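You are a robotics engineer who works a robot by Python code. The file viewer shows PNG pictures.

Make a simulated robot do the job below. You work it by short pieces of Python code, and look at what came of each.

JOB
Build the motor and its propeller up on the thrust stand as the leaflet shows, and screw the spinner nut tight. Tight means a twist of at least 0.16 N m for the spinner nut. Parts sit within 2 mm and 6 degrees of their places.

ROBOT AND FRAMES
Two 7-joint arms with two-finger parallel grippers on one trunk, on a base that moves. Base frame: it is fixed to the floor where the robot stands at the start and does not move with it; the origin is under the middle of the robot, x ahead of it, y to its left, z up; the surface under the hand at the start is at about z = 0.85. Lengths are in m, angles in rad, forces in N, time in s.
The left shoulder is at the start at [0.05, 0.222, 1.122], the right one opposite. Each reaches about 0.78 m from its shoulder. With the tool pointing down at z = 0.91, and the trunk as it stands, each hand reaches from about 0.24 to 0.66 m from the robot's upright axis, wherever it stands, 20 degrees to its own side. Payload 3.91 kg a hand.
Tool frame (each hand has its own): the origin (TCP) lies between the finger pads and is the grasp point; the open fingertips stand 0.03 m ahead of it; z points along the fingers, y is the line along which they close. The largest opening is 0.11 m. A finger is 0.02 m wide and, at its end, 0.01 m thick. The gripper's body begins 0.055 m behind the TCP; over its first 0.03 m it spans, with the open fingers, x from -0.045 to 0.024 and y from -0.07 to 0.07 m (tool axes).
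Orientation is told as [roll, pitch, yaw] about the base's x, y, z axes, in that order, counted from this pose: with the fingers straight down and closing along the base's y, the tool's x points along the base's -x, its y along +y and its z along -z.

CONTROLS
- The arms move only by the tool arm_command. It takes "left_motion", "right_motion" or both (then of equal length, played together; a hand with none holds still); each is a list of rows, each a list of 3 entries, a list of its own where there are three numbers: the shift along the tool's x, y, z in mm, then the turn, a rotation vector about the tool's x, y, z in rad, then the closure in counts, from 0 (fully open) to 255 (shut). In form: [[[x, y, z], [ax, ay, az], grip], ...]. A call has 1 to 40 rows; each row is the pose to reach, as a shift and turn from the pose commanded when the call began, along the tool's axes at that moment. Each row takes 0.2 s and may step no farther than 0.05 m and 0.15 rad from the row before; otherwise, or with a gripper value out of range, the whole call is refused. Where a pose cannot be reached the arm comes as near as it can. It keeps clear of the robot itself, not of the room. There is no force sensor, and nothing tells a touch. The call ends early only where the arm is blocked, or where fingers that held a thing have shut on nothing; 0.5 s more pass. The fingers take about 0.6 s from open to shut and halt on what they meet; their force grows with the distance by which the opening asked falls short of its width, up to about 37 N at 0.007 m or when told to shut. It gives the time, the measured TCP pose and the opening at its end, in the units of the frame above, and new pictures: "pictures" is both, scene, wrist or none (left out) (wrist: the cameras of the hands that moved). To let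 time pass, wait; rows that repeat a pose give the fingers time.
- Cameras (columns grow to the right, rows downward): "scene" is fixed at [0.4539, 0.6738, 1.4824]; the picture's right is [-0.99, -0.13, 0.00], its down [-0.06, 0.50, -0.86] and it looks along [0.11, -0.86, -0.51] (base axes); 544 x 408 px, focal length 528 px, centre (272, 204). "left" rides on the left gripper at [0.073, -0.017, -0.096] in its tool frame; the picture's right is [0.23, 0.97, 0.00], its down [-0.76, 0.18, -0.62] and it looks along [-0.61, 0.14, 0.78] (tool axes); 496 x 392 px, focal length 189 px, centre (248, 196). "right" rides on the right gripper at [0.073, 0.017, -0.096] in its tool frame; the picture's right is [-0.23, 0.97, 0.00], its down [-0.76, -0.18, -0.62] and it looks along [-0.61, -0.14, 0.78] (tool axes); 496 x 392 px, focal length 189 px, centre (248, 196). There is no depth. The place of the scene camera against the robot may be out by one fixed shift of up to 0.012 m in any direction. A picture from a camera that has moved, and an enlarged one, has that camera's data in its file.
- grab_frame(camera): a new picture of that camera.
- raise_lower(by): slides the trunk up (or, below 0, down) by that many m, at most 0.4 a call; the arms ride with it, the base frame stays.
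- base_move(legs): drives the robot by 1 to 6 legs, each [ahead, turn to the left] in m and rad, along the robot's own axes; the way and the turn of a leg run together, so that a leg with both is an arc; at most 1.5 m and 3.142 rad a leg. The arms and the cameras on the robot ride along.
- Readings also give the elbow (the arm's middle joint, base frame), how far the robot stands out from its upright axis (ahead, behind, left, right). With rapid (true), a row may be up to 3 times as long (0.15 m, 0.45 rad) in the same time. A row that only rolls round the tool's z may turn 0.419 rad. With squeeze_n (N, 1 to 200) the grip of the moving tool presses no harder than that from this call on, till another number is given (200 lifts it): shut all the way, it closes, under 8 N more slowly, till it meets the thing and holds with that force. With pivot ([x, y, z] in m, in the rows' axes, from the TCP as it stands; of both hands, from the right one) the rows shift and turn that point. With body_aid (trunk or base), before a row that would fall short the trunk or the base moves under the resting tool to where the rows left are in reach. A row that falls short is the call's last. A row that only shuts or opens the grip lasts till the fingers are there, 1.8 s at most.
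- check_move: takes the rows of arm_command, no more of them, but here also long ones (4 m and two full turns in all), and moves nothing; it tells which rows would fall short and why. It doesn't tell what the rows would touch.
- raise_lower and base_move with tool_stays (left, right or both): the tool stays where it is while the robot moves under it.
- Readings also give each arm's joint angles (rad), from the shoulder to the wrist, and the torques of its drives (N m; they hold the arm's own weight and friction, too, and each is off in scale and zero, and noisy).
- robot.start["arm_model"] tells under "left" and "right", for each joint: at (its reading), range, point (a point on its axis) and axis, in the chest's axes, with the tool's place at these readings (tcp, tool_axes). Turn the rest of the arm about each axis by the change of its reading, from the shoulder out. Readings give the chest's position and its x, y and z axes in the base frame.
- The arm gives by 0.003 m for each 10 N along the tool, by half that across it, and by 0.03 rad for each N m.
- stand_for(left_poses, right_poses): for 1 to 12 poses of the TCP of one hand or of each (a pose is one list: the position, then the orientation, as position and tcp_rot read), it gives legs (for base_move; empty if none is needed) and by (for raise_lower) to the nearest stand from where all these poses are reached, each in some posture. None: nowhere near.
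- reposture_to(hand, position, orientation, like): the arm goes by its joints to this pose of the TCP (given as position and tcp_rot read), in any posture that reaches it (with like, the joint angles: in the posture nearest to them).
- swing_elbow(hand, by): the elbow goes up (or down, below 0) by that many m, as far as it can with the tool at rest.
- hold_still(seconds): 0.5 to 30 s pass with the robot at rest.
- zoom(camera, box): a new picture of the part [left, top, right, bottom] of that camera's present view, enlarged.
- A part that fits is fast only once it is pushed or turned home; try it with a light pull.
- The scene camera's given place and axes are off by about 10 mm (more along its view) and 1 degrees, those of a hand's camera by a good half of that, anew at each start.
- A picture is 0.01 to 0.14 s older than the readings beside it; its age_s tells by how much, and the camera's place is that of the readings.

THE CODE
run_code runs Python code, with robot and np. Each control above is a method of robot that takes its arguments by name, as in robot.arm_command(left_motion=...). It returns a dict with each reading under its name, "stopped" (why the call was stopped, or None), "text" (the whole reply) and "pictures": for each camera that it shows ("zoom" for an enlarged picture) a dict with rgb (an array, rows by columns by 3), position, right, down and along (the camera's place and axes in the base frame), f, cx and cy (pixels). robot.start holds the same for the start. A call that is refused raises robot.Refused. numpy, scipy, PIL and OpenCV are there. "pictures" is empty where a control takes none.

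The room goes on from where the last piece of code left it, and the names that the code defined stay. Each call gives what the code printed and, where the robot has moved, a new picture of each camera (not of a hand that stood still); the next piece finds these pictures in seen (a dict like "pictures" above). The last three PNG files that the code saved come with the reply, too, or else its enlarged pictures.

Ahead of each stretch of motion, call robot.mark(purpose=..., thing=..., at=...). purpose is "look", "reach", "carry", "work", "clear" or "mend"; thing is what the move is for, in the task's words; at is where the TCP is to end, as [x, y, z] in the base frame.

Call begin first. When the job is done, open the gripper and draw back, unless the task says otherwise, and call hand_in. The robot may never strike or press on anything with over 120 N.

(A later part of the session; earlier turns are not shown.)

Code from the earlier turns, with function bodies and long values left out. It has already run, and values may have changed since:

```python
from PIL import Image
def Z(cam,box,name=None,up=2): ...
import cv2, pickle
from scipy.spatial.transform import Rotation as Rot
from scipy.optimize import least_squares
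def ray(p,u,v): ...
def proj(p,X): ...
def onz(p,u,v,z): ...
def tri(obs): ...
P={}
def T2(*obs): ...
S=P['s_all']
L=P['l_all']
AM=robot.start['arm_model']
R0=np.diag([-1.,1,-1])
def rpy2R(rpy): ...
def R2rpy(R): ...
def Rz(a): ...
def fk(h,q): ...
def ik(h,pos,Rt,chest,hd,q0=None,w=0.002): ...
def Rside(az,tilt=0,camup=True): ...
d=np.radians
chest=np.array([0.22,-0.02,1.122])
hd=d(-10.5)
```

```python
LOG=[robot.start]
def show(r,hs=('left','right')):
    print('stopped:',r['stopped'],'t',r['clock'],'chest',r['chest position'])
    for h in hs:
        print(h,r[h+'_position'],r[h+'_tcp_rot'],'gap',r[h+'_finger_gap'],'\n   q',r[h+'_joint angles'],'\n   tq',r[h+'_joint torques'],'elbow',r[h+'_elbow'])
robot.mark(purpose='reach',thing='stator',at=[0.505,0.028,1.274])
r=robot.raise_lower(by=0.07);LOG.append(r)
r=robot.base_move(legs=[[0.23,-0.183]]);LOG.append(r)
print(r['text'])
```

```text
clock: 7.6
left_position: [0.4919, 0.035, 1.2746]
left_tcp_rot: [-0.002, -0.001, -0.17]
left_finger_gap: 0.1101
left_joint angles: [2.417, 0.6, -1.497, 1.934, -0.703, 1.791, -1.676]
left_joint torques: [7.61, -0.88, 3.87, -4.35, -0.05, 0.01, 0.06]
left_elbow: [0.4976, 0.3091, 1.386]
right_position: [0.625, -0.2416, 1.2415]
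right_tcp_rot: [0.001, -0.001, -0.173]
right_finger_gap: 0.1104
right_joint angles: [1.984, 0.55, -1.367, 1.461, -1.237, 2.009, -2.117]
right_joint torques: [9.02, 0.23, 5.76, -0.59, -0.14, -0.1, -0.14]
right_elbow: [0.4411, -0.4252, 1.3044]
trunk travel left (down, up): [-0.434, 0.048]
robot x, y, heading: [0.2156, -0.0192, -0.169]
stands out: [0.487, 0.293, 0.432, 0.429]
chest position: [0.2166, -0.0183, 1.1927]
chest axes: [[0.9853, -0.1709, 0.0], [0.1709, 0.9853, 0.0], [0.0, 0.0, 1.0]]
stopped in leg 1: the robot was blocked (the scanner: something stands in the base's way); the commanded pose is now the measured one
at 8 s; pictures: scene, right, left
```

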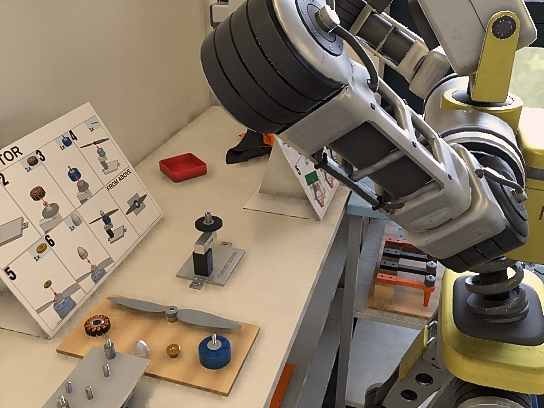

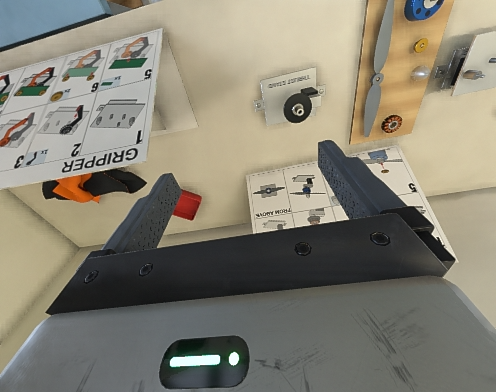

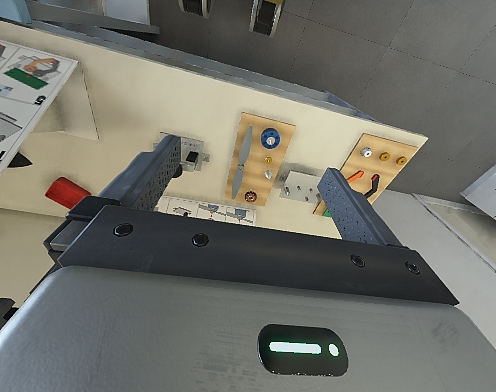

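```python
P['r1_stand']=Z('right',[250,62,332,127],'a.png')
P['r1_board']=Z('right',[345,65,447,146],'b.png')
P['r1_board2']=Z('right',[360,0,462,81],'c.png')
```

```text
at 8 s; pictures: a.png, b.png, c.png
```

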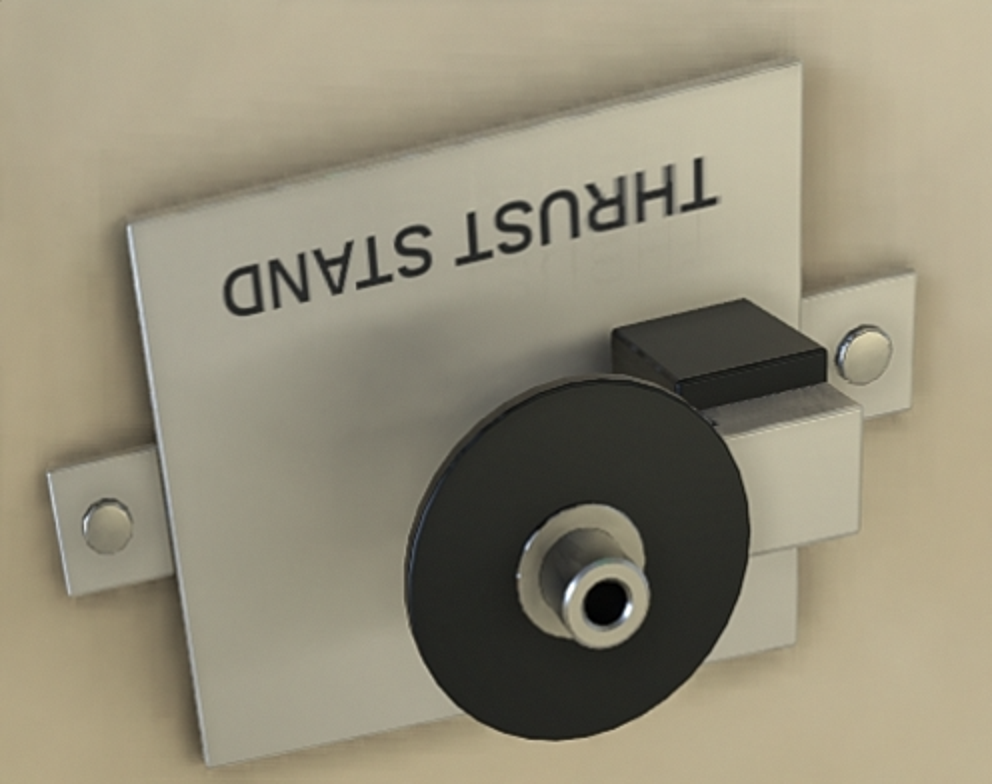

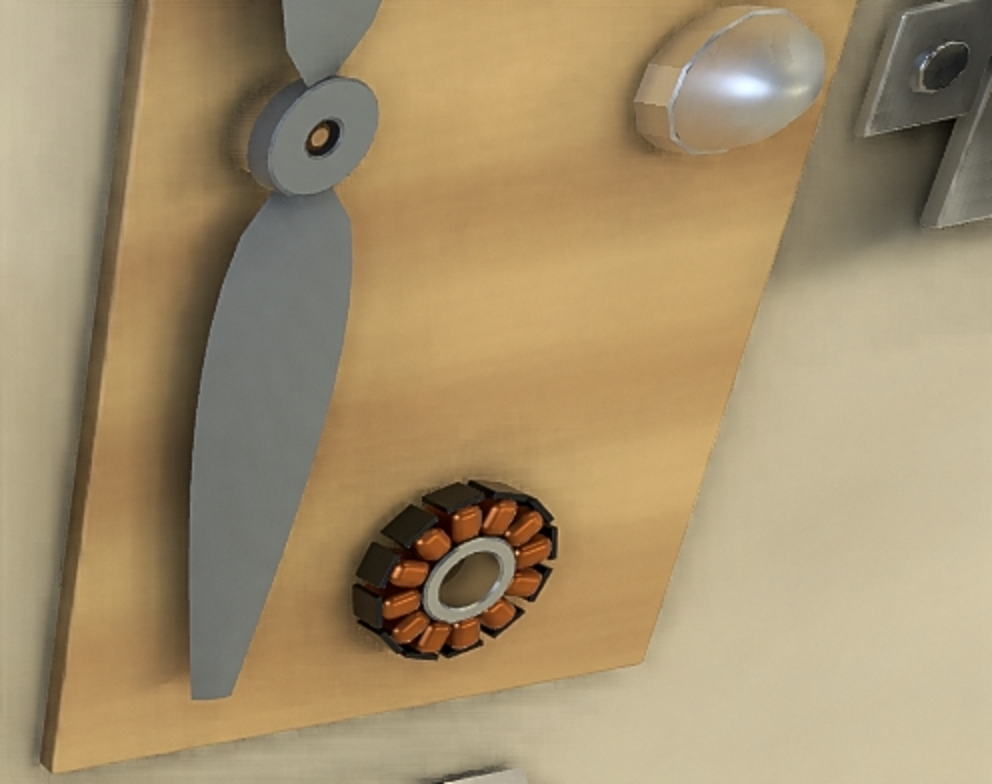

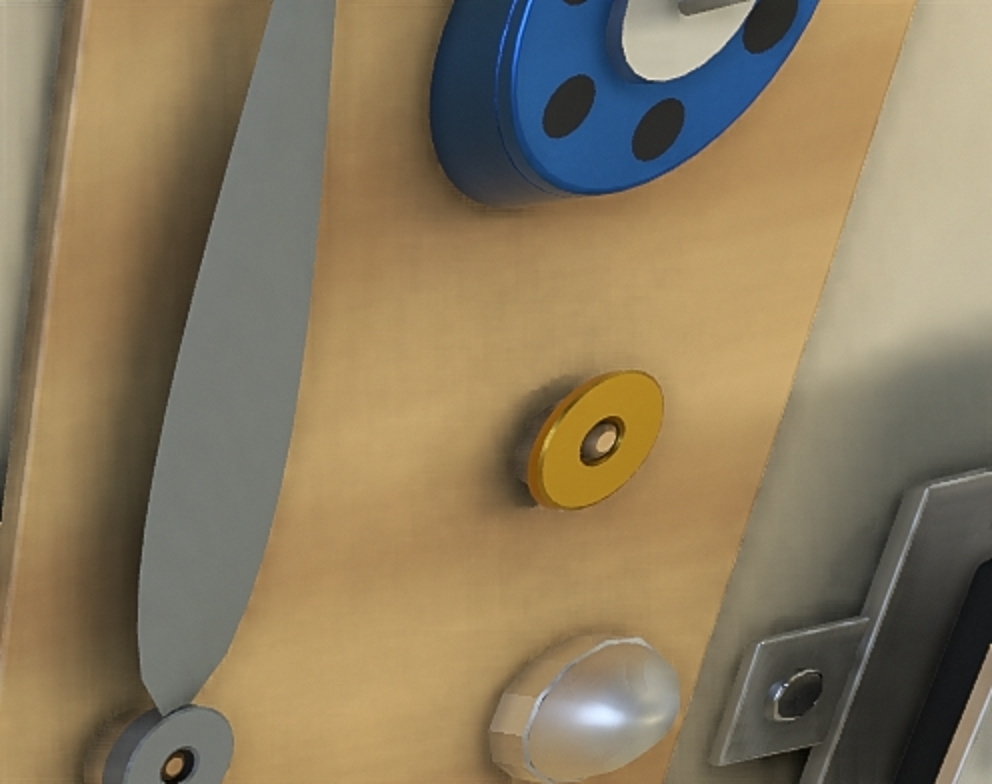

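```python
P['l1_board']=Z('left',[200,108,326,208],'a.png')
P['l1_stand']=Z('left',[145,120,227,185],'b.png')
p=Z('right',[240,140,430,240],None)
Image.fromarray(p['rgb'][::-1,::-1]).resize((992,784),Image.BICUBIC).save('c.png')
```

```text
at 8 s; pictures: a.png, b.png, c.png
```

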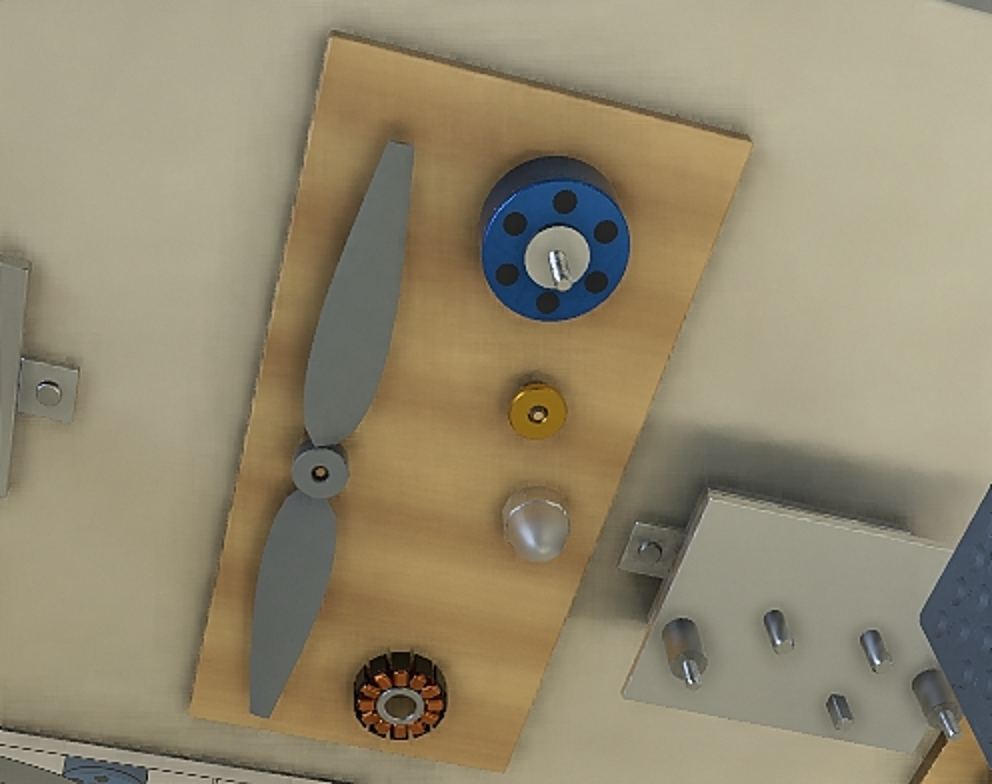

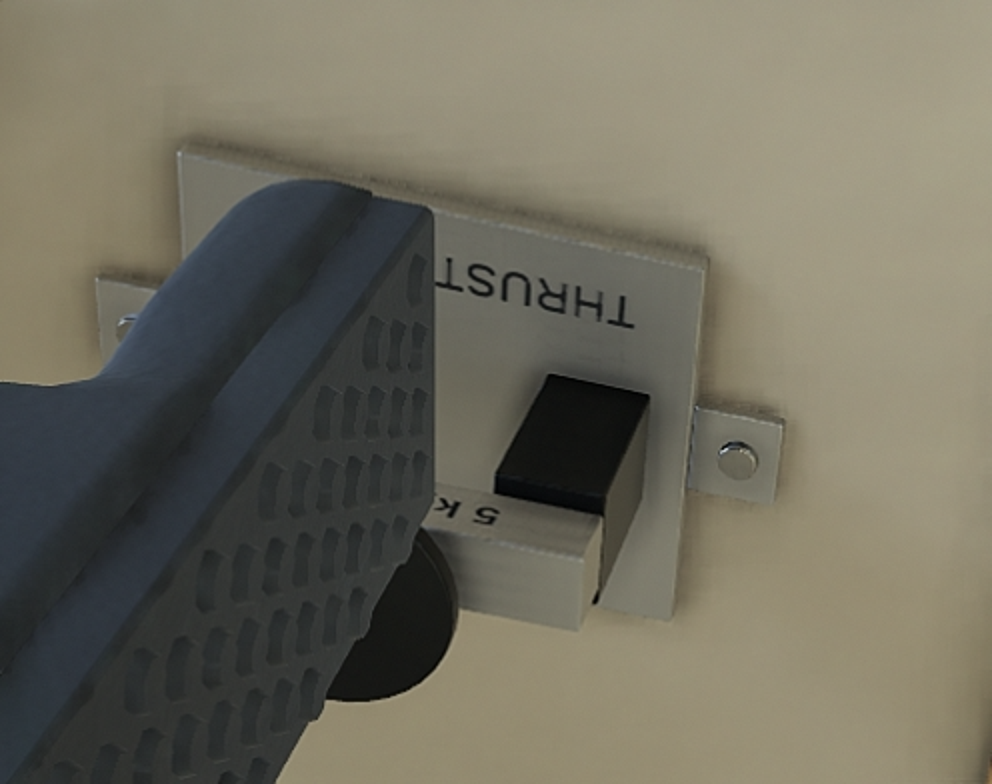

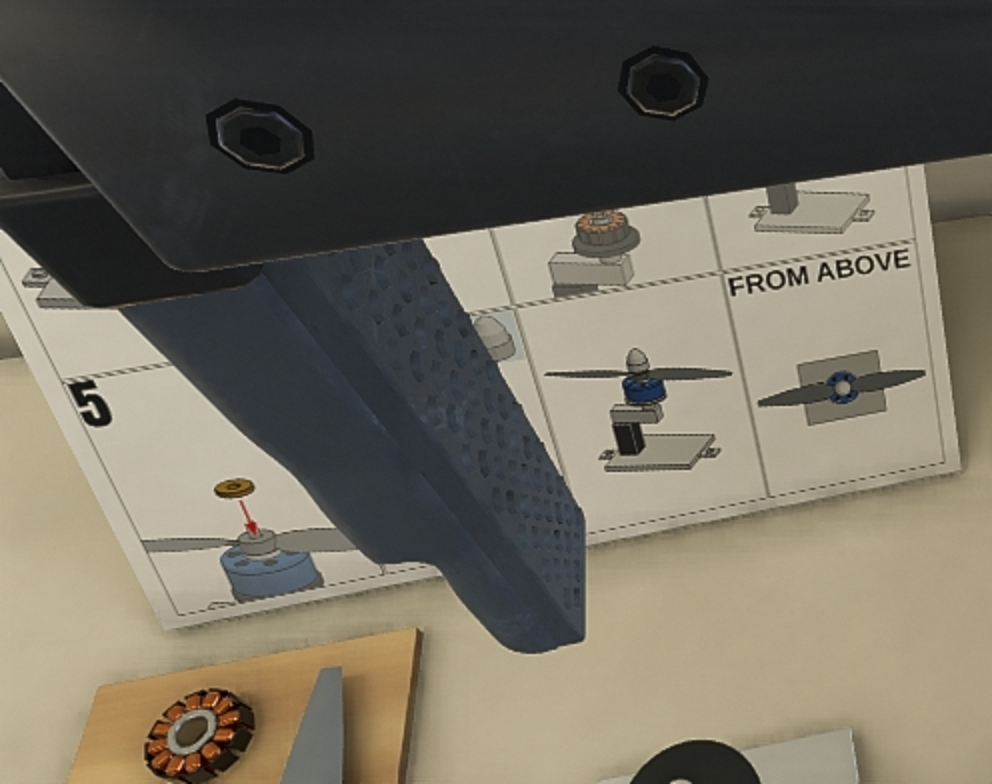

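```python
OBS=[]
def add(pic,**kw):
    for n,(u,v) in kw.items(): OBS.append((pic,n,u/2,v/2))
add('s_stand',tube=(479,78),boltm=(640,355),boltp=(373,733),c1=(826,420),c2=(623,738),beam=(438,381),beam2=(349,368),c3=(180,651))
add('r_stand',tube=(545,689),boltm=(187,331),boltp=(828,313),c1=(229,150),c2=(791,135),beam=(781,503),beam2=(775,571),c4=(253,498))
add('r1_stand',tube=(605,603),boltm=(108,528),boltp=(867,355),c1=(128,222),c2=(802,63),beam=(862,408),beam2=(859,533),c3=(797,643),c4=(205,766))
add('l1_stand',boltp=(737,462),c1=(178,152),c2=(706,268),beam=(584,558),beam2=(578,630),c3=(671,620))
add('s_board',b1=(1040,412),b2=(878,745),b3=(31,527),b4=(282,249),hub=(602,329),stator=(232,394),washer=(609,523),gp1=(500,581),gp2=(215,511),boss=(813,503),tipn=(947,414),tipf=(284,271),h1=(869,518),h2=(829,551),h3=(773,545),h4=(758,506),h6=(853,480))
add('r_board',b1=(299,100),b2=(795,84),hub=(305,529),gp1=(791,470),boss=(592,266),tipn=(404,193),h1=(598,208),h2=(646,225),h4=(573,311),h6=(539,243))
add('l_0',b1=(507,286),b2=(887,408),tipn=(560,387),boss=(695,494),h1=(703,453),h2=(741,477),h3=(732,510),h5=(650,495),h6=(659,462))
add('r1_board',b3=(644,662),b4=(54,772),hub=(323,136),stator=(470,579),tipf=(212,698))
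add('r1_board2',washer=(602,440),hub=(180,765),h4=(658,129),h5=(568,106))
add('l1_board',b1=(330,37),b2=(752,143),b3=(505,772),b4=(190,716),hub=(320,472),stator=(400,706),washer=(538,413),gp1=(709,490),gp2=(623,697),boss=(557,257),tipn=(402,143),tipf=(261,716),h1=(565,201),h2=(605,231),h3=(596,281),h4=(547,302),h5=(507,274),h6=(515,223),post=(693,682))
add('s_board',post=(287,475))
STOP={'r_stand':'r0','r_board':'r0','l_0':'l0'}
def stop_of(k): return STOP.get(k,k.split('_')[0])
FLAT=[['b1','b2','b3','b4'],['c1','c2','c3','c4'],['boltm','boltp'],['h1','h2','h3','h4','h5','h6'],['tipn','tipf']]
def corr(p,c,n=None):
    A=np.c_[p['right'],p['down'],p['along']]
    U,_,Vt=np.linalg.svd(A);A=U@Vt
    pos=p['position']+A@c[:3];A=A@Rot.from_rotvec(c[3:6]).as_matrix()
    if n is not None:
        pos=pos+n[:3];A=Rot.from_rotvec(n[3:]).as_matrix()@A
    q=dict(p);q.update(position=pos,right=A[:,0],down=A[:,1],along=A[:,2]);return q
def toolcam(p,r,h):
    R=rpy2R(r[h+'_tcp_rot']);t=np.array(r[h+'_position'])
    q=dict(p);q.update(position=R.T@(p['position']-t),right=R.T@p['right'],down=R.T@p['down'],along=R.T@p['along']);return q
for h,k in (('left','l1_board'),('right','r1_board')):
    print({a:b for a,b in toolcam(P[k],r,h).items() if a!='rgb'})
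    print({a:b for a,b in toolcam(robot.start['pictures'][h],robot.start,h).items() if a!='rgb'})
P['l1_fA']=Z('left',[120,125,222,206],'a.png')
P['l1_fB']=Z('left',[295,160,397,241],'b.png')
```

```text
{'position': array([ 0.0731, -0.0179, -0.0968]), 'right': array([ 0.2268,  0.9739, -0.0015]), 'down': array([-0.7614,  0.1764, -0.6238]), 'along': array([-0.6073,  0.1426,  0.7815]), 'f': 740.5, 'cx': 189.2, 'cy': 345.0, 'age_s': 0.032}
{'position': array([ 0.0729, -0.0154, -0.0966]), 'right': array([ 0.2267,  0.9741, -0.0002]), 'down': array([-0.7625,  0.1772, -0.6222]), 'along': array([-0.6059,  0.1411,  0.7829]), 'f': 188.9, 'cx': 248.0, 'cy': 196.0, 'age_s': 0.049}
{'position': array([ 0.0729,  0.0165, -0.0946]), 'right': array([-0.2266,  0.974 ,  0.0011]), 'down': array([-0.7611, -0.1763, -0.6242]), 'along': array([-0.6078, -0.1423,  0.7814]), 'f': 914.2, 'cx': -468.2, 'cy': 634.0, 'age_s': 0.029}
{'position': array([ 0.0735,  0.0166, -0.0957]), 'right': array([-0.2287,  0.9735, -0.0005]), 'down': array([-0.7616, -0.1792, -0.6228]), 'along': array([-0.6063, -0.142 ,  0.7826]), 'f': 188.9, 'cx': 248.0, 'cy': 196.0, 'age_s': 0.046}
at 8 s; pictures: a.png, b.png
```

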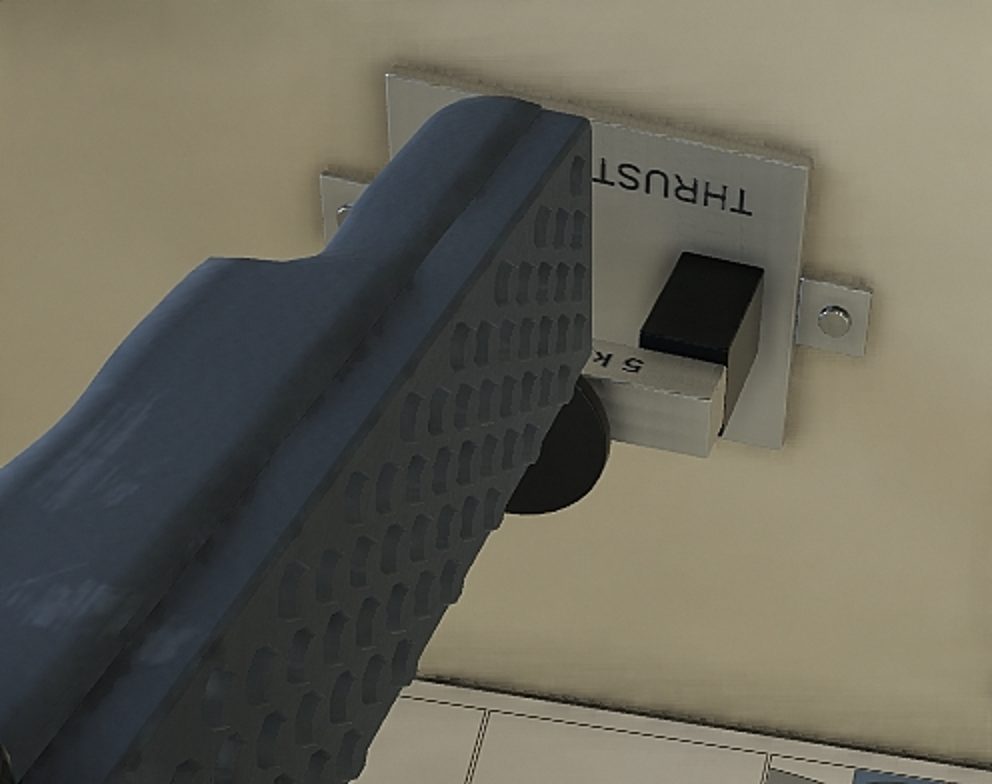

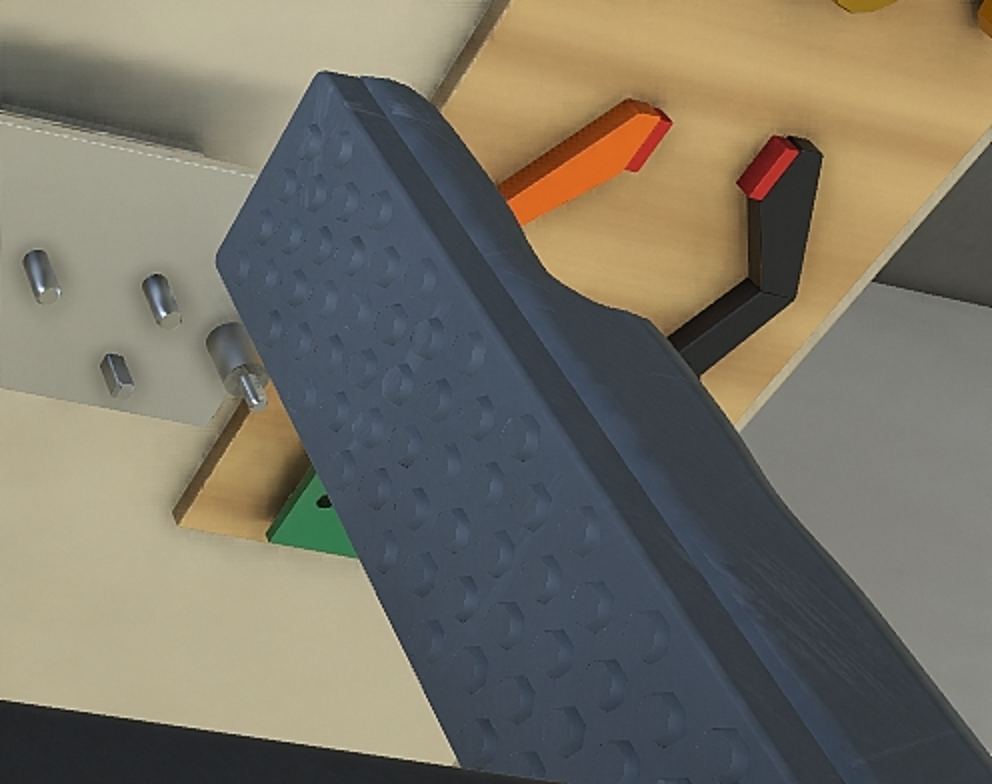

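```python
def camT(p):
    A=np.c_[p['right'],p['down'],p['along']];U,_,Vt=np.linalg.svd(A)
    T=np.eye(4);T[:3,:3]=U@Vt;T[:3,3]=p['position'];return T
def mkT(p,R):
    T=np.eye(4);T[:3,:3]=R;T[:3,3]=p;return T
inv=np.linalg.inv
sp=robot.start['pictures']
print(inv(camT(sp['left']))@camT(sp['right']))
print(inv(camT(P['l1_board']))@camT(P['r1_board']))
for h in ('left','right'):
    T=mkT(np.array(AM[h]['tcp'])+[0,0,1.1222],np.array(AM[h]['tool_axes']).T)
    print(h,inv(T)@camT(sp[h]))
print(camT(P['l1_board'])@inv(camT(sp['left'])))
print(camT(P['r1_board'])@inv(camT(sp['right'])))
```

```text
[[ 0.895  -0.3511 -0.2751 -0.2511]
 [ 0.351   0.935  -0.0511  0.0762]
 [ 0.2752 -0.0508  0.9601  0.1063]
 [ 0.      0.      0.      1.    ]]
[[ 0.8959 -0.3474 -0.277  -0.2505]
 [ 0.3476  0.9363 -0.0502  0.0751]
 [ 0.2768 -0.0513  0.9596  0.1056]
 [ 0.      0.      0.      1.    ]]
left [[ 0.2266 -0.7614 -0.6074  0.0731]
 [ 0.974   0.1774  0.141  -0.0158]
 [ 0.0004 -0.6236  0.7818 -0.0965]
 [ 0.      0.      0.      1.    ]]
right [[-0.228  -0.7613 -0.607   0.0721]
 [ 0.9737 -0.1787 -0.1416  0.0174]
 [-0.0007 -0.6233  0.782  -0.0949]
 [ 0.      0.      0.      1.    ]]
[[ 0.9853  0.1709 -0.0001  0.2169]
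 [-0.1709  0.9853 -0.0017 -0.0174]
 [-0.0002  0.0017  1.      0.0707]
 [ 0.      0.      0.      1.    ]]
[[ 0.9856  0.169  -0.0001  0.2153]
 [-0.169   0.9856  0.0021 -0.0223]
 [ 0.0005 -0.002   1.      0.0699]
 [ 0.      0.      0.      1.    ]]
at 8 s; pictures: none, as the robot has not moved
```

```python
def orth(A):
    U,_,Vt=np.linalg.svd(np.array(A,float));return U@Vt
MOUNT={'l':mkT([0.073,-0.0168,-0.096],orth([[.2275,-.7615,-.607],[.9738,.1779,.1418],[0,-.6233,.782]])),
       'r':mkT([0.073,0.0168,-0.096],orth([[-.2275,-.7615,-.607],[.9738,-.1779,-.1418],[0,-.6233,.782]]))}
def withT(p,T):
    q=dict(p);q.update(position=T[:3,3],right=T[:3,0],down=T[:3,1],along=T[:3,2]);return q
FOBS=[('l1_fA',1,-1,.1101,590,120),('l1_fA',-1,-1,.1101,591,362),('l1_fB',1,1,.1101,320,70),('l1_fB',-1,1,.1101,215,260),
      ('r_board',1,1,.1104,198,159),('r_board',-1,1,.1104,198,335),('r_all',1,-1,.1104,345,348),('r_all',-1,-1,.1104,364,384)]
CAL={'s':np.zeros(6),'l':np.zeros(6),'r':np.zeros(6)};NZ={};LM={}
def BA(verbose=True):
    global NZ
    names=sorted({o[1] for o in OBS if sum(1 for b in OBS if b[1]==o[1])>1})
    stops=sorted({stop_of(o[0]) for o in OBS if o[0][0]!='s'})
    X0=[LM[n] if n in LM else tri([(P[k],u,v) for k,m,u,v in OBS if m==n])[0] for n in names]
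    x0=np.r_[CAL['s'],CAL['l'],CAL['r'],0.01,0.03,0,np.zeros(6*len(stops)),np.ravel(X0)]
    def un(x):
        return dict(s=x[:6],l=x[6:12],r=x[12:18]),x[18:21],dict(zip(stops,x[21:21+6*len(stops)].reshape(-1,6))),dict(zip(names,x[21+6*len(stops):].reshape(-1,3)))
    ob=[o for o in OBS if o[1] in names]
    def f(x):
        c,fg,nz,X=un(x);res=[]
        C={k:corr(P[k],c[k[0]],None if k[0]=='s' else nz[stop_of(k)]) for k in {o[0] for o in ob}}
        for k,n,u,v in ob: res+=list((proj(C[k],X[n])-[u,v])/0.7)
        for k,sx,sy,g,u,v in FOBS:
            res+=list((proj(corr(withT(P[k],MOUNT[k[0]]),c[k[0]]),[sx*fg[0],sy*(g/2+fg[2]),fg[1]])-[u/2,v/2])/1.0)
        res+=[(fg[0]-.01)/.001,(fg[1]-.03)/.002,fg[2]/.0005]
        for k,s in (('s',1),('l',.5),('r',.5)): res+=list(c[k][:3]/(.008*s))+list(c[k][3:]/(.012*s))
        for n in nz.values(): res+=list(n[:3]/.0006)+list(n[3:]/.0015)
        for g in FLAT:
            z=np.array([X[n][2] for n in g if n in X]);res+=list((z-z.mean())/.0003)
        return np.array(res)
    s=least_squares(f,x0,loss='soft_l1',f_scale=2,x_scale=0.001)
    c,fg,NZ,X=un(s.x);CAL.update(c);LM.update(X)
    sd=np.sqrt(np.diag(np.linalg.inv(s.jac.T@s.jac)));cs,_,_,Xs=un(sd)
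    e=s.fun[:2*len(ob)].reshape(-1,2)*.7
    print('rms px',np.sqrt((e**2).mean()),'fing',fg,[ (o[0],o[1],b.round(1)) for o,b in zip(ob,e) if np.abs(b).max()>1.5])
    for k in c: print(k,c[k],cs[k])
    if verbose:
        for n in names:
            if verbose is True or n in verbose: print(n,X[n],Xs[n])
        for k in NZ: print(k,NZ[k])
def C(k): return corr(P[k],CAL[k[0]],None if k[0]=='s' else NZ.get(stop_of(k)))
BA()
```

```text
rms px 0.4022533871668022 fing [0.0098 0.0301 0.0002] [('l1_board', 'gp1', array([-0.4,  2.1]))]
s [-0.0033  0.0097 -0.0143  0.0132  0.0048  0.0116] [0.0022 0.0028 0.0032 0.0023 0.0022 0.0018]
l [-0.0056  0.0034  0.0015 -0.0018 -0.0037  0.0141] [0.0005 0.0011 0.0016 0.0023 0.0027 0.0015]
r [ 0.0034  0.0007  0.0003  0.006  -0.0012 -0.0023] [0.0004 0.0011 0.0017 0.0023 0.0025 0.0019]
b1 [0.5591 0.0172 0.854 ] [0.0011 0.001  0.0026]
b2 [0.5878 0.1643 0.8542] [0.0013 0.0013 0.0026]
b3 [0.8823 0.1076 0.8543] [0.0021 0.0015 0.0027]
b4 [ 0.8543 -0.0389  0.8542] [0.002  0.0012 0.0026]
beam [ 0.6822 -0.1084  0.9268] [0.0013 0.0008 0.0024]
beam2 [ 0.7011 -0.1119  0.9263] [0.0014 0.0009 0.0024]
boltm [ 0.6684 -0.23    0.8529] [0.0014 0.0011 0.0027]
boltp [ 0.6959 -0.0878  0.853 ] [0.0014 0.001  0.0026]
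boss [0.6201 0.0973 0.883 ] [0.0013 0.0011 0.0026]
c1 [ 0.6219 -0.2081  0.8539] [0.0013 0.001  0.0026]
c2 [ 0.6451 -0.0909  0.8539] [0.0013 0.0009 0.0026]
c3 [ 0.7425 -0.1096  0.8539] [0.0016 0.001  0.0026]
c4 [ 0.7191 -0.2275  0.8539] [0.0016 0.0011 0.0026]
gp1 [0.6986 0.1604 0.9048] [0.0015 0.0013 0.0026]
gp2 [0.7939 0.1431 0.9059] [0.0018 0.0014 0.0026]
h1 [0.6021 0.0979 0.8792] [0.0012 0.0011 0.0026]
h2 [0.6117 0.1133 0.8792] [0.0013 0.0012 0.0026]
h3 [0.6297 0.1126 0.8792] [0.0013 0.0012 0.0026]
h4 [0.6381 0.0963 0.8791] [0.0013 0.0012 0.0026]
h5 [0.6283 0.081  0.8791] [0.0013 0.0011 0.0026]
h6 [0.6104 0.0821 0.8792] [0.0013 0.0011 0.0026]
hub [0.7117 0.0177 0.8774] [0.0015 0.0011 0.0026]
post [0.7588 0.1595 0.9399] [0.0017 0.0014 0.0025]
stator [0.8317 0.0554 0.8698] [0.0019 0.0013 0.0026]
tipf [ 0.8375 -0.006   0.8727] [0.0019 0.0012 0.0026]
tipn [0.5869 0.0423 0.8729] [0.0012 0.001  0.0026]
tube [ 0.682  -0.159   0.9671] [0.0013 0.0008 0.0023]
washer [0.687  0.0995 0.8692] [0.0015 0.0012 0.0026]
l0 [ 0.     -0.0001  0.0001 -0.0004 -0.0002  0.0001]
l1 [ 0.0004 -0.0002 -0.0001 -0.0002  0.      0.0002]
r0 [-0.0004 -0.      0.     -0.0006  0.0007  0.0007]
r1 [-0.      0.0002  0.0001  0.0006 -0.0001 -0.0007]
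at 8 s; pictures: none, as the robot has not moved
```

```python
def circ(c,r,n=72,R=np.eye(3)):
    t=np.linspace(0,2*np.pi,n,endpoint=False)
    return np.array(c)+r*np.c_[np.cos(t),np.sin(t),0*t]@R.T
def ov(p,items,name,up=2,crop=None):
    im=cv2.resize(p['rgb'],None,fx=up,fy=up,interpolation=cv2.INTER_CUBIC)
    cols=[(0,255,0),(255,0,0),(0,255,255),(255,0,255),(255,255,0)]
    for i,X in enumerate(items):
        for u,v in np.atleast_2d(proj(p,X))*up-0.5:
            if abs(u)<1e4 and abs(v)<1e4: cv2.circle(im,(int(round(u*16)),int(round(v*16))),16,cols[i%5],-1,cv2.LINE_AA,4)
    if crop: im=im[crop[1]:crop[3],crop[0]:crop[2]]
    Image.fromarray(im).save(name)
def Zat(key,cam,X,w=None,name=None):
    w=w or (90 if cam=='scene' else 82)
    f=robot.grab_frame(camera=cam)['pictures'][cam]
    u,v=proj(corr(f,CAL[cam[0]]),X);H,W=f['rgb'].shape[:2];h=w*H/W
    l=int(np.clip(u-w/2,0,W-w));t=int(np.clip(v-h/2,0,H-h))
    P[key]=Z(cam,[l,t,l+int(w),t+int(h)],name);return C(key)
ez=np.array([0,0,1.])
def cs(c,*rz): return [circ(np.array(c)+ez*z/1000,r/1000) for r,z in rz]
ov(C('s_stand'),cs(LM['tube'],(6,-.7),(2.7,0),(9.5,-19),(25,-20),(25,-25)),'a.png')
p=Zat('s_stator','scene',LM['stator'],50)
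ov(p,cs(LM['stator'],(6.6,0),(10,0),(20.5,-3),(20.5,-15)),'b.png')
p=Zat('s_bell','scene',LM['boss'],70)
ov(p,cs(LM['boss'],(11,0),(26,-4.5),(26,-29),(3,0),(3,21)),'c.png')
```

```text
at 8 s; pictures: a.png, b.png, c.png
```

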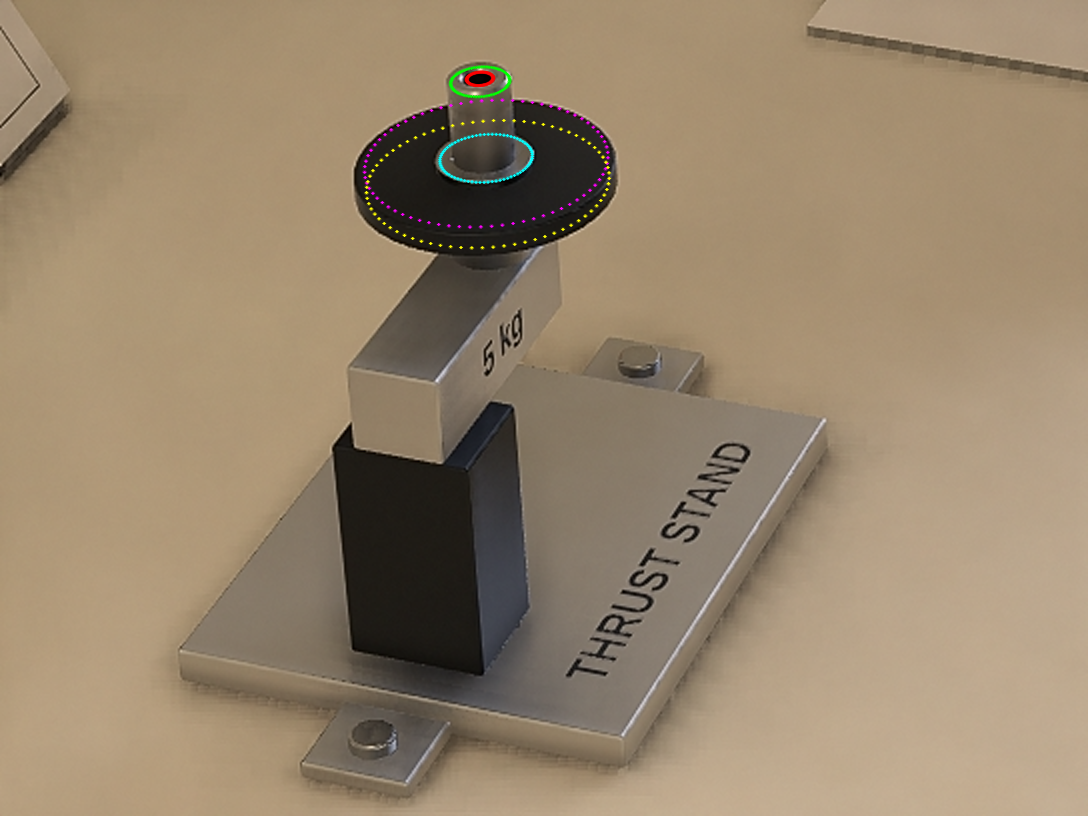

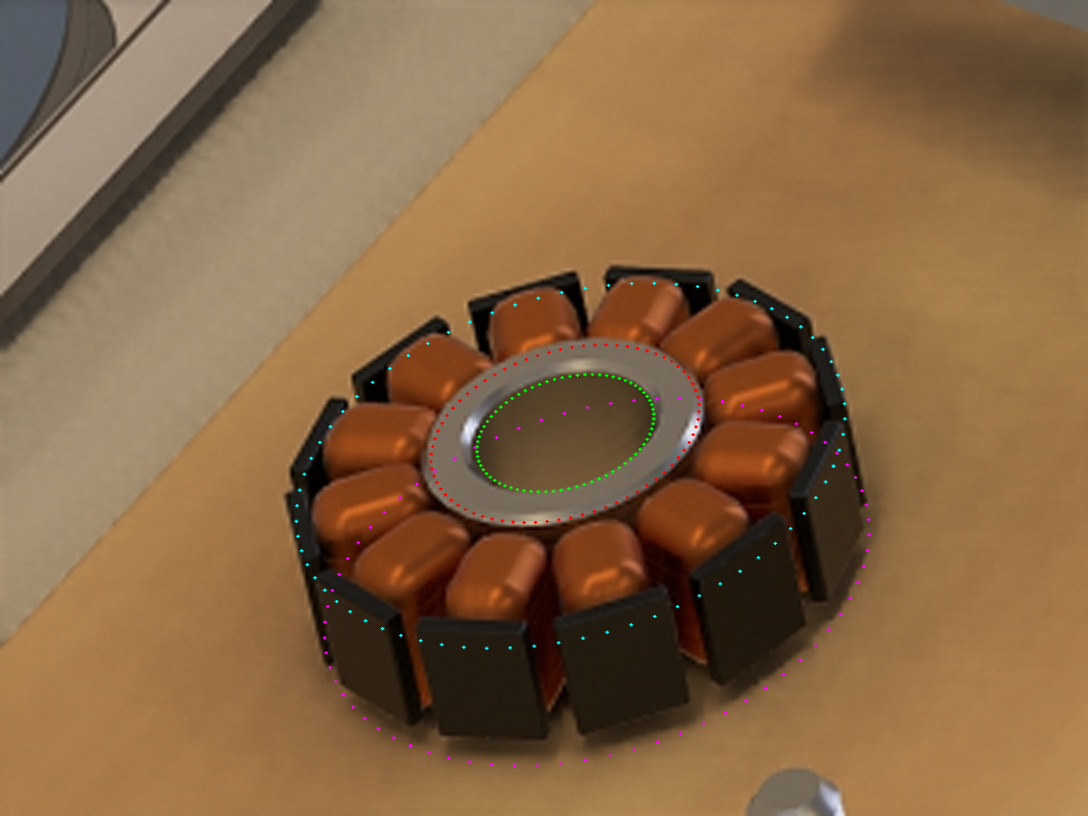

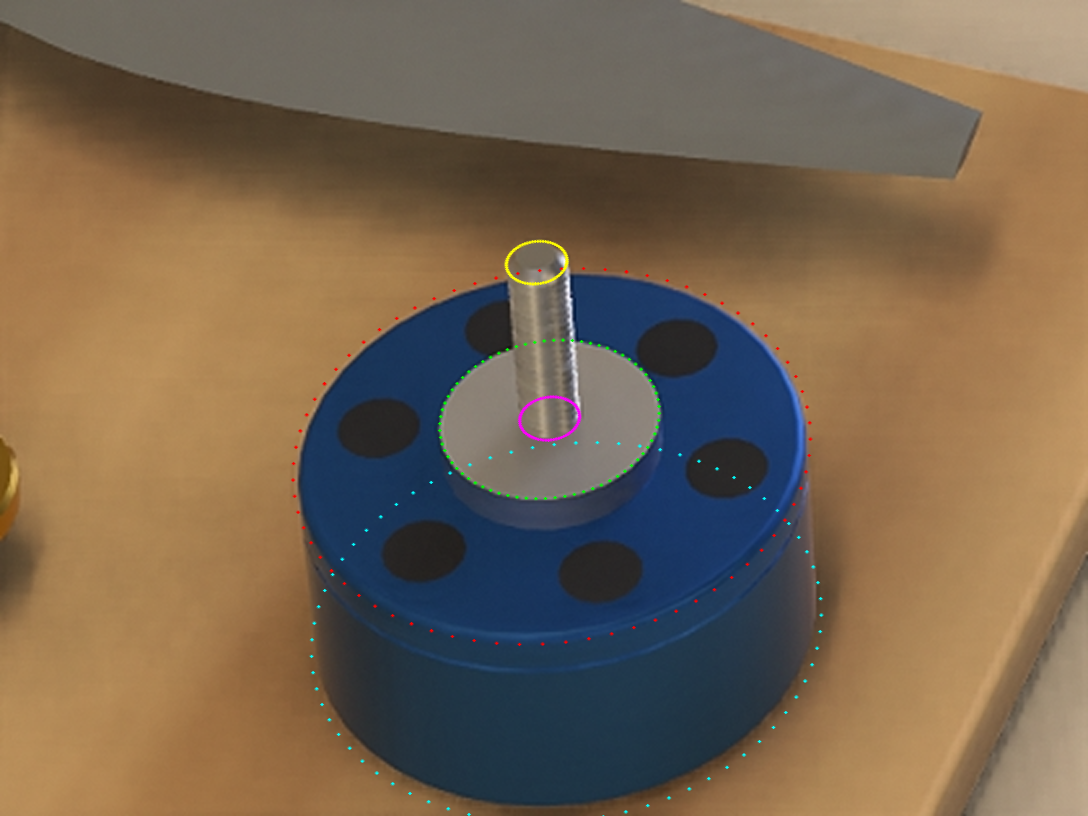

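```python
from scipy.interpolate import PchipInterpolator
p=C('s_stator')
for a,b in [((420,624),(527,629)),((558,624),(668,594)),((697,580),(787,522))]:
    A=onz(p,a[0]/2,a[1]/2,LM['stator'][2]-.001);B=onz(p,b[0]/2,b[1]/2,LM['stator'][2]-.001);m=(A+B)/2-LM['stator']
    print('flat az',np.degrees(np.arctan2(m[1],m[0])),np.hypot(*m[:2]))
def meas(r,h): return mkT(r[h+'_position'],rpy2R(r[h+'_tcp_rot']))
def measfk(r,h):
    p,R,_,_=fk(h,r[h+'_joint angles']);A=orth(np.array(r['chest axes']).T)
    return mkT(A@p+r['chest position'],orth(A@R))
def avgT(Ts): return mkT(np.mean([T[:3,3] for T in Ts],0),orth(np.mean([T[:3,:3] for T in Ts],0)))
def pr(T): return np.r_[T[:3,3],R2rpy(T[:3,:3])]
CMD={}
for h,k in (('left','l1_board'),('right','r1_board')):
    Ts=[meas(r,h),measfk(r,h),camT(P[k])@inv(MOUNT[h[0]])]
    for T in Ts: print(h,pr(T))
    CMD[h]=avgT(Ts)
def rows_of(h,Ts,gs):
    out=[]
    for T,g in zip(Ts,gs):
        D=inv(CMD[h])@T
        out.append([(D[:3,3]*1000).tolist(),Rot.from_matrix(D[:3,:3]).as_rotvec().tolist(),int(round(g))])
    return out
def G(gap): return float(np.clip(255*(1-gap/0.11),0,255))
chest=np.array(r['chest position']);hd=-0.171
AZ=d(15)
TR=mkT(np.r_[LM['tube'][:2],0.961]-0.105*Rside(AZ)[:,2],Rside(AZ))
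qn=np.array(r['right_joint angles'])
for q0 in (qn,np.array([.6,.9,-1.3,2.3,2.2,.9,1.6])):
    print(ik('right',TR[:3,3],TR[:3,:3],chest,hd,q0))
qe=ik('right',TR[:3,3],TR[:3,:3],chest,hd,qn)[0]
for s in np.linspace(0,1,9):
    p_,R_,pts,_=fk('right',qn+s*(qe-qn));print(s,Rz(hd)@p_+chest,(Rz(hd)@R_)[:,2],(Rz(hd)@R_)[:,0],Rz(hd)@pts[3]+chest)
rv=Rot.from_matrix(CMD['right'][:3,:3].T@TR[:3,:3]).as_rotvec();print(rv,np.linalg.norm(rv))
for rv_ in (rv,rv*(1-2*np.pi/np.linalg.norm(rv))):
    Ts=[mkT(CMD['right'][:3,3]+(TR[:3,3]-CMD['right'][:3,3])*s**1.5,CMD['right'][:3,:3]@Rot.from_rotvec(rv_*s).as_matrix()) for s in np.linspace(0,1,26)[1:]]
    print(robot.check_move(right_motion=rows_of('right',Ts,[0]*25))['text'])
    q=qn
    for i,T in enumerate(Ts):
        q,e,el=ik('right',T[:3,3],T[:3,:3],chest,hd,q)
        if i%3==0: print(i,q,round(e,4),el,T[:3,2])
```

```text
flat az 92.94216567365946 0.02030873741444066
flat az 122.15956045606833 0.020434865651798195
flat az 150.92676357742175 0.020834495545762
left [ 0.4919  0.035   1.2746 -0.002  -0.001  -0.17  ]
left [ 0.4912  0.0343  1.2744 -0.0018 -0.0012 -0.171 ]
left [ 0.4917  0.034   1.2755 -0.0004 -0.0013 -0.1707]
right [ 0.625  -0.2416  1.2415  0.001  -0.001  -0.173 ]
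right [ 0.6251 -0.242   1.241   0.001  -0.0018 -0.1734]
right [ 0.6251 -0.242   1.2401 -0.0004 -0.0018 -0.1721]
(array([-0.2072,  0.645 , -0.6137,  2.2568, -0.96  , -0.4138, -1.8297]), np.float64(7.854740240344492e-05), array([ 0.1654, -0.4072,  0.9499]))
(array([ 0.4467,  0.952 , -1.3799,  2.2575,  2.0479,  0.9022,  1.7798]), np.float64(1.5334773844398035e-05), array([ 0.2724, -0.4879,  1.0242]))
0.0 [ 0.6253 -0.2417  1.241 ] [ 0.002   0.0006 -1.    ] [-0.9851  0.1718 -0.0019] [ 0.441  -0.4235  1.3024]
0.125 [ 0.6391 -0.1768  1.1621] [-0.0404  0.3258 -0.9446] [-0.9899  0.1157  0.0822] [ 0.4587 -0.4301  1.2349]
0.25 [ 0.6328 -0.1157  1.1096] [-0.0803  0.6332 -0.7698] [-0.9757  0.1082  0.1907] [ 0.4581 -0.4337  1.1654]
0.375 [ 0.6209 -0.0696  1.0827] [-0.0574  0.8646 -0.4991] [-0.9333  0.131   0.3343] [ 0.4393 -0.4342  1.0989]
0.5 [ 0.6137 -0.0468  1.0717] [ 0.0665  0.9781 -0.1971] [-0.846   0.16    0.5087] [ 0.4041 -0.4321  1.0401]
0.625 [ 0.614  -0.0505  1.0626] [0.2882 0.9561 0.0539] [-0.7005  0.1721  0.6926] [ 0.355  -0.4276  0.9932]
0.75 [ 0.6159 -0.0793  1.0433] [0.5615 0.8068 0.1839] [-0.4975  0.1515  0.8541] [ 0.2959 -0.4214  0.9614]
0.875 [ 0.6085 -0.1273  1.0084] [0.8126 0.5603 0.1608] [-0.2544  0.0927  0.9627] [ 0.2311 -0.4144  0.9467]
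1.0 [ 0.5806 -0.1862  0.961 ] [0.9659 0.2591 0.0002] [-0.0002 -0.      1.    ] [ 0.1654 -0.4072  0.9499]
[-1.9793  0.4372  1.9826] 2.8353475974860634
every row is in reach
0 [ 1.9644  0.585  -1.3497  1.4708 -1.1983  1.964  -2.0401] 0.0 [ 0.4368 -0.4321  1.296 ] [ 0.0012  0.0812 -0.9967]
3 [ 1.8807  0.7166 -1.303   1.565  -1.1084  1.7743 -1.8108] 0.0 [ 0.4181 -0.4622  1.27  ] [ 0.0381  0.3155 -0.9482]
6 [ 1.7682  0.8771 -1.2713  1.7236 -1.0612  1.5135 -1.6029] 0.0 [ 0.3881 -0.4932  1.2387] [ 0.1279  0.5162 -0.8469]
9 [ 1.6331  1.0489 -1.2665  1.9139 -1.0605  1.1872 -1.4183] 0.0 [ 0.3475 -0.5186  1.2089] [ 0.2605  0.6602 -0.7045]
12 [ 1.4863  1.2072 -1.3094  2.1068 -1.1258  0.7992 -1.2341] 0.0 [ 0.3039 -0.5342  1.1874] [ 0.4205  0.7311 -0.5373]
15 [ 1.3503  1.3097 -1.4313  2.2707 -1.4029  0.3657 -0.9031] 0.0 [ 0.2728 -0.5401  1.1744] [ 0.5896  0.7208 -0.3644]
18 [ 0.4911  1.2164 -0.8159  2.3682 -2.5376  0.2701  0.1142] 0.0001 [ 0.2477 -0.5273  1.0961] [ 0.7485  0.6304 -0.2057]
21 [-0.1365  0.7481 -0.3929  2.3654 -2.8623  0.3517  0.1103] 0.0 [ 0.1827 -0.4377  0.969 ] [ 0.8789  0.4703 -0.0794]
24 [-0.4172  0.2541 -0.2949  2.2576 -2.8623  0.2141 -0.1708] 0.0 [ 0.118  -0.297   0.9203] [ 0.9659  0.2588 -0.    ]
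right hand would fall short: row 20, 21, 22, 23 (row 20: joint 3, 6 at its end (1 is at the shoulder); short by 0.015 m and 0.122 rad; another posture of the arm reaches the last pose; with body_aid the robot looks for a place from which the rows are in reach)
0 [ 2.0443  0.5249 -1.4602  1.4778 -1.2492  2.0071 -2.2152] 0.0 [ 0.4392 -0.4161  1.3166] [ 0.0107 -0.0977 -0.9952]
3 [ 2.1306  0.4558 -1.6212  1.6026 -1.3674  2.0071 -2.4449] 0.0 [ 0.4398 -0.3971  1.3384] [ 0.0923 -0.3708 -0.9241]
6 [ 2.1497  0.4023 -1.7174  1.794  -1.5495  2.0042 -2.6064] 0.0 [ 0.4452 -0.3831  1.3443] [ 0.2426 -0.5775 -0.7795]
9 [ 2.1545  0.3448 -1.8383  2.0074 -1.7618  1.9848 -2.7203] 0.0 [ 0.4525 -0.3682  1.3462] [ 0.4365 -0.6829 -0.5857]
12 [ 2.1499  0.2595 -2.0131  2.2047 -2.0134  1.9641 -2.7906] 0.0 [ 0.4637 -0.3463  1.3455] [ 0.6411 -0.6694 -0.3755]
15 [ 2.1266  0.121  -2.2601  2.3483 -2.3092  1.962  -2.8195] 0.0 [ 0.48   -0.3102  1.3387] [ 0.8219 -0.5391 -0.1842]
18 [ 2.0519 -0.0705 -2.5656  2.4044 -2.6294  2.0043 -2.8358] 0.0 [ 0.4998 -0.2605  1.3148] [ 0.9484 -0.314  -0.0443]
21 [ 1.9958 -0.2003 -2.5656  2.4064 -2.6474  2.0071 -3.002 ] 0.0552 [ 0.5067 -0.223   1.2967] [ 0.9993 -0.0322  0.0208]
24 [ 2.0973 -0.4014 -2.5656  2.4871 -2.5772  1.8736 -3.002 ] 0.1171 [ 0.4876 -0.1625  1.3137] [ 0.9659  0.2588 -0.    ]
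at 8 s; pictures: scene
```

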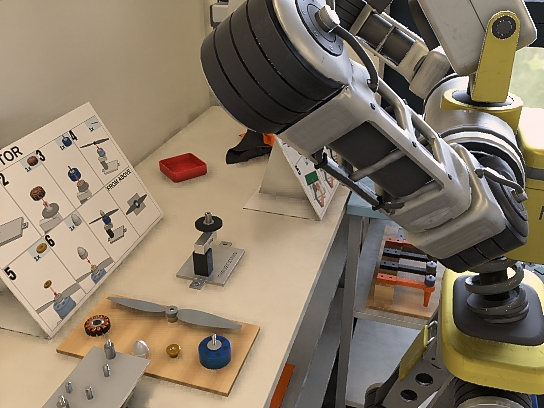

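```python
GR={'left':0,'right':0}
def ss(n):
    s=np.linspace(0,1,n+1)[1:];return s-0.6*np.sin(2*np.pi*s)/(2*np.pi)
def Td(p,yaw): return mkT(p,rpy2R([0,0,yaw]))
HIST=[]
def go(left=None,right=None,gl=None,gr=None,check=False,quiet=False,**kw):
    a={}
    for h,Ts,g in (('left',left,gl),('right',right,gr)):
        if Ts is not None:
            g=GR[h] if g is None else g
            a[h+'_motion']=rows_of(h,Ts,np.broadcast_to(g,len(Ts)))
    if check:
        t=robot.check_move(**a)['text'];print(t);return t.startswith('every row')
    r=robot.arm_command(**a,**kw);LOG.append(r)
    for h,Ts in (('left',left),('right',right)):
        if Ts is not None: CMD[h]=Ts[-1].copy();GR[h]=a[h+'_motion'][-1][2]
    HIST.append((r,{h:CMD[h].copy() for h in CMD}))
    hs=[h for h in CMD if h+'_motion' in a]
    tail=r['text'].split('chest axes')[1].split('\n',1)[1:] 
    if not quiet:
        show(r,hs)
        for h in hs: print(h,'cmd',pr(CMD[h]),'fk',pr(measfk(r,h)))
    if tail: print('NOTE',tail)
    return r
n=33;S=ss(n)
Tr=[mkT(CMD['right'][:3,3]+(TR[:3,3]-CMD['right'][:3,3])*np.array([s,s,s**1.3]),CMD['right'][:3,:3]@Rot.from_rotvec(rv*s).as_matrix()) for s in S]
pl=np.r_[LM['stator'][:2],0.955];p0=CMD['left'][:3,3];y0=pr(CMD['left'])[5]
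Tl=[Td(p0+(pl-p0)*np.array([1-(1-s)**1.5,1-(1-s)**1.5,s**1.2]),y0+(d(92)-y0)*s) for s in S]
if go(Tl,Tr,S*G(.062),0,check=True):
    robot.mark(purpose='reach',thing='stator',at=pl.tolist())
    r=go(Tl,Tr,S*G(.062),0)
```

```text
every row is in reach
stopped: None t 14.8 chest [0.2166, -0.0184, 1.1923]
left [0.8316, 0.0552, 0.9535] [0.002, -0.002, 1.604] gap 0.0622 
   q [1.677, 0.304, -2.049, 0.88, -1.197, 1.304, -0.867] 
   tq [16.51, 0.15, 4.26, -2.08, -0.13, -0.11, 0.1] elbow [0.601, 0.2158, 1.2132]
right [0.5803, -0.1857, 0.9604] [-0.27, 1.563, 3.133] gap 0.1104 
   q [-0.419, 0.239, -0.288, 2.26, -2.808, 0.229, -0.232] 
   tq [-0.05, 1.3, 1.76, 5.5, -0.1, -1.37, -0.11] elbow [0.118, -0.2938, 0.918]
left cmd [0.8317 0.0554 0.955  0.     0.     1.6057] fk [ 0.8305  0.0547  0.9541  0.0026 -0.0016  1.6028]
code18:23: UserWarning: Gimbal lock detected. Setting third angle to zero since it is not possible to uniquely determine all angles.
  for h in hs: print(h,'cmd',pr(CMD[h]),'fk',pr(measfk(r,h)))
right cmd [ 0.5806 -0.1862  0.961   2.8798  1.5708  0.    ] fk [ 0.5807 -0.1856  0.9607 -0.332   1.5652  3.0734]
at 15 s; pictures: scene, right, left
```

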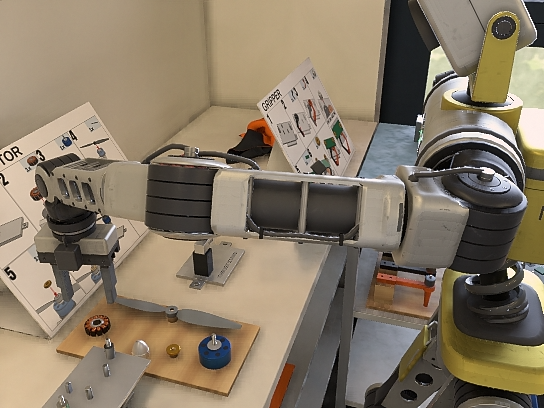

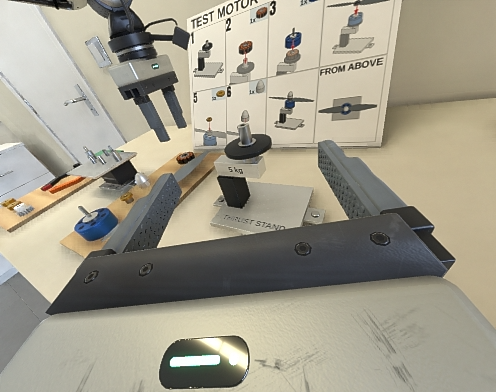

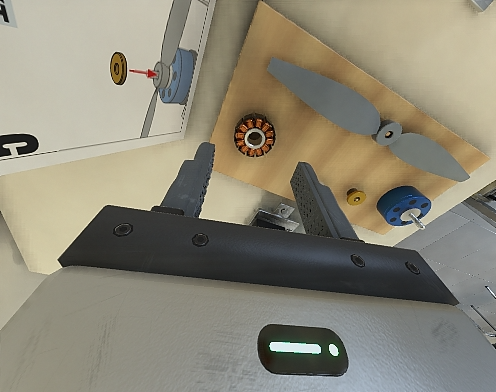

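```python
P['l2_a']=Z('left',[205,50,335,165],'a.png')
P['l2_b']=Z('left',[335,115,496,250],'b.png')
P['r2_a']=Z('right',[195,110,345,235],'c.png')
```

```text
at 15 s; pictures: a.png, b.png, c.png
```

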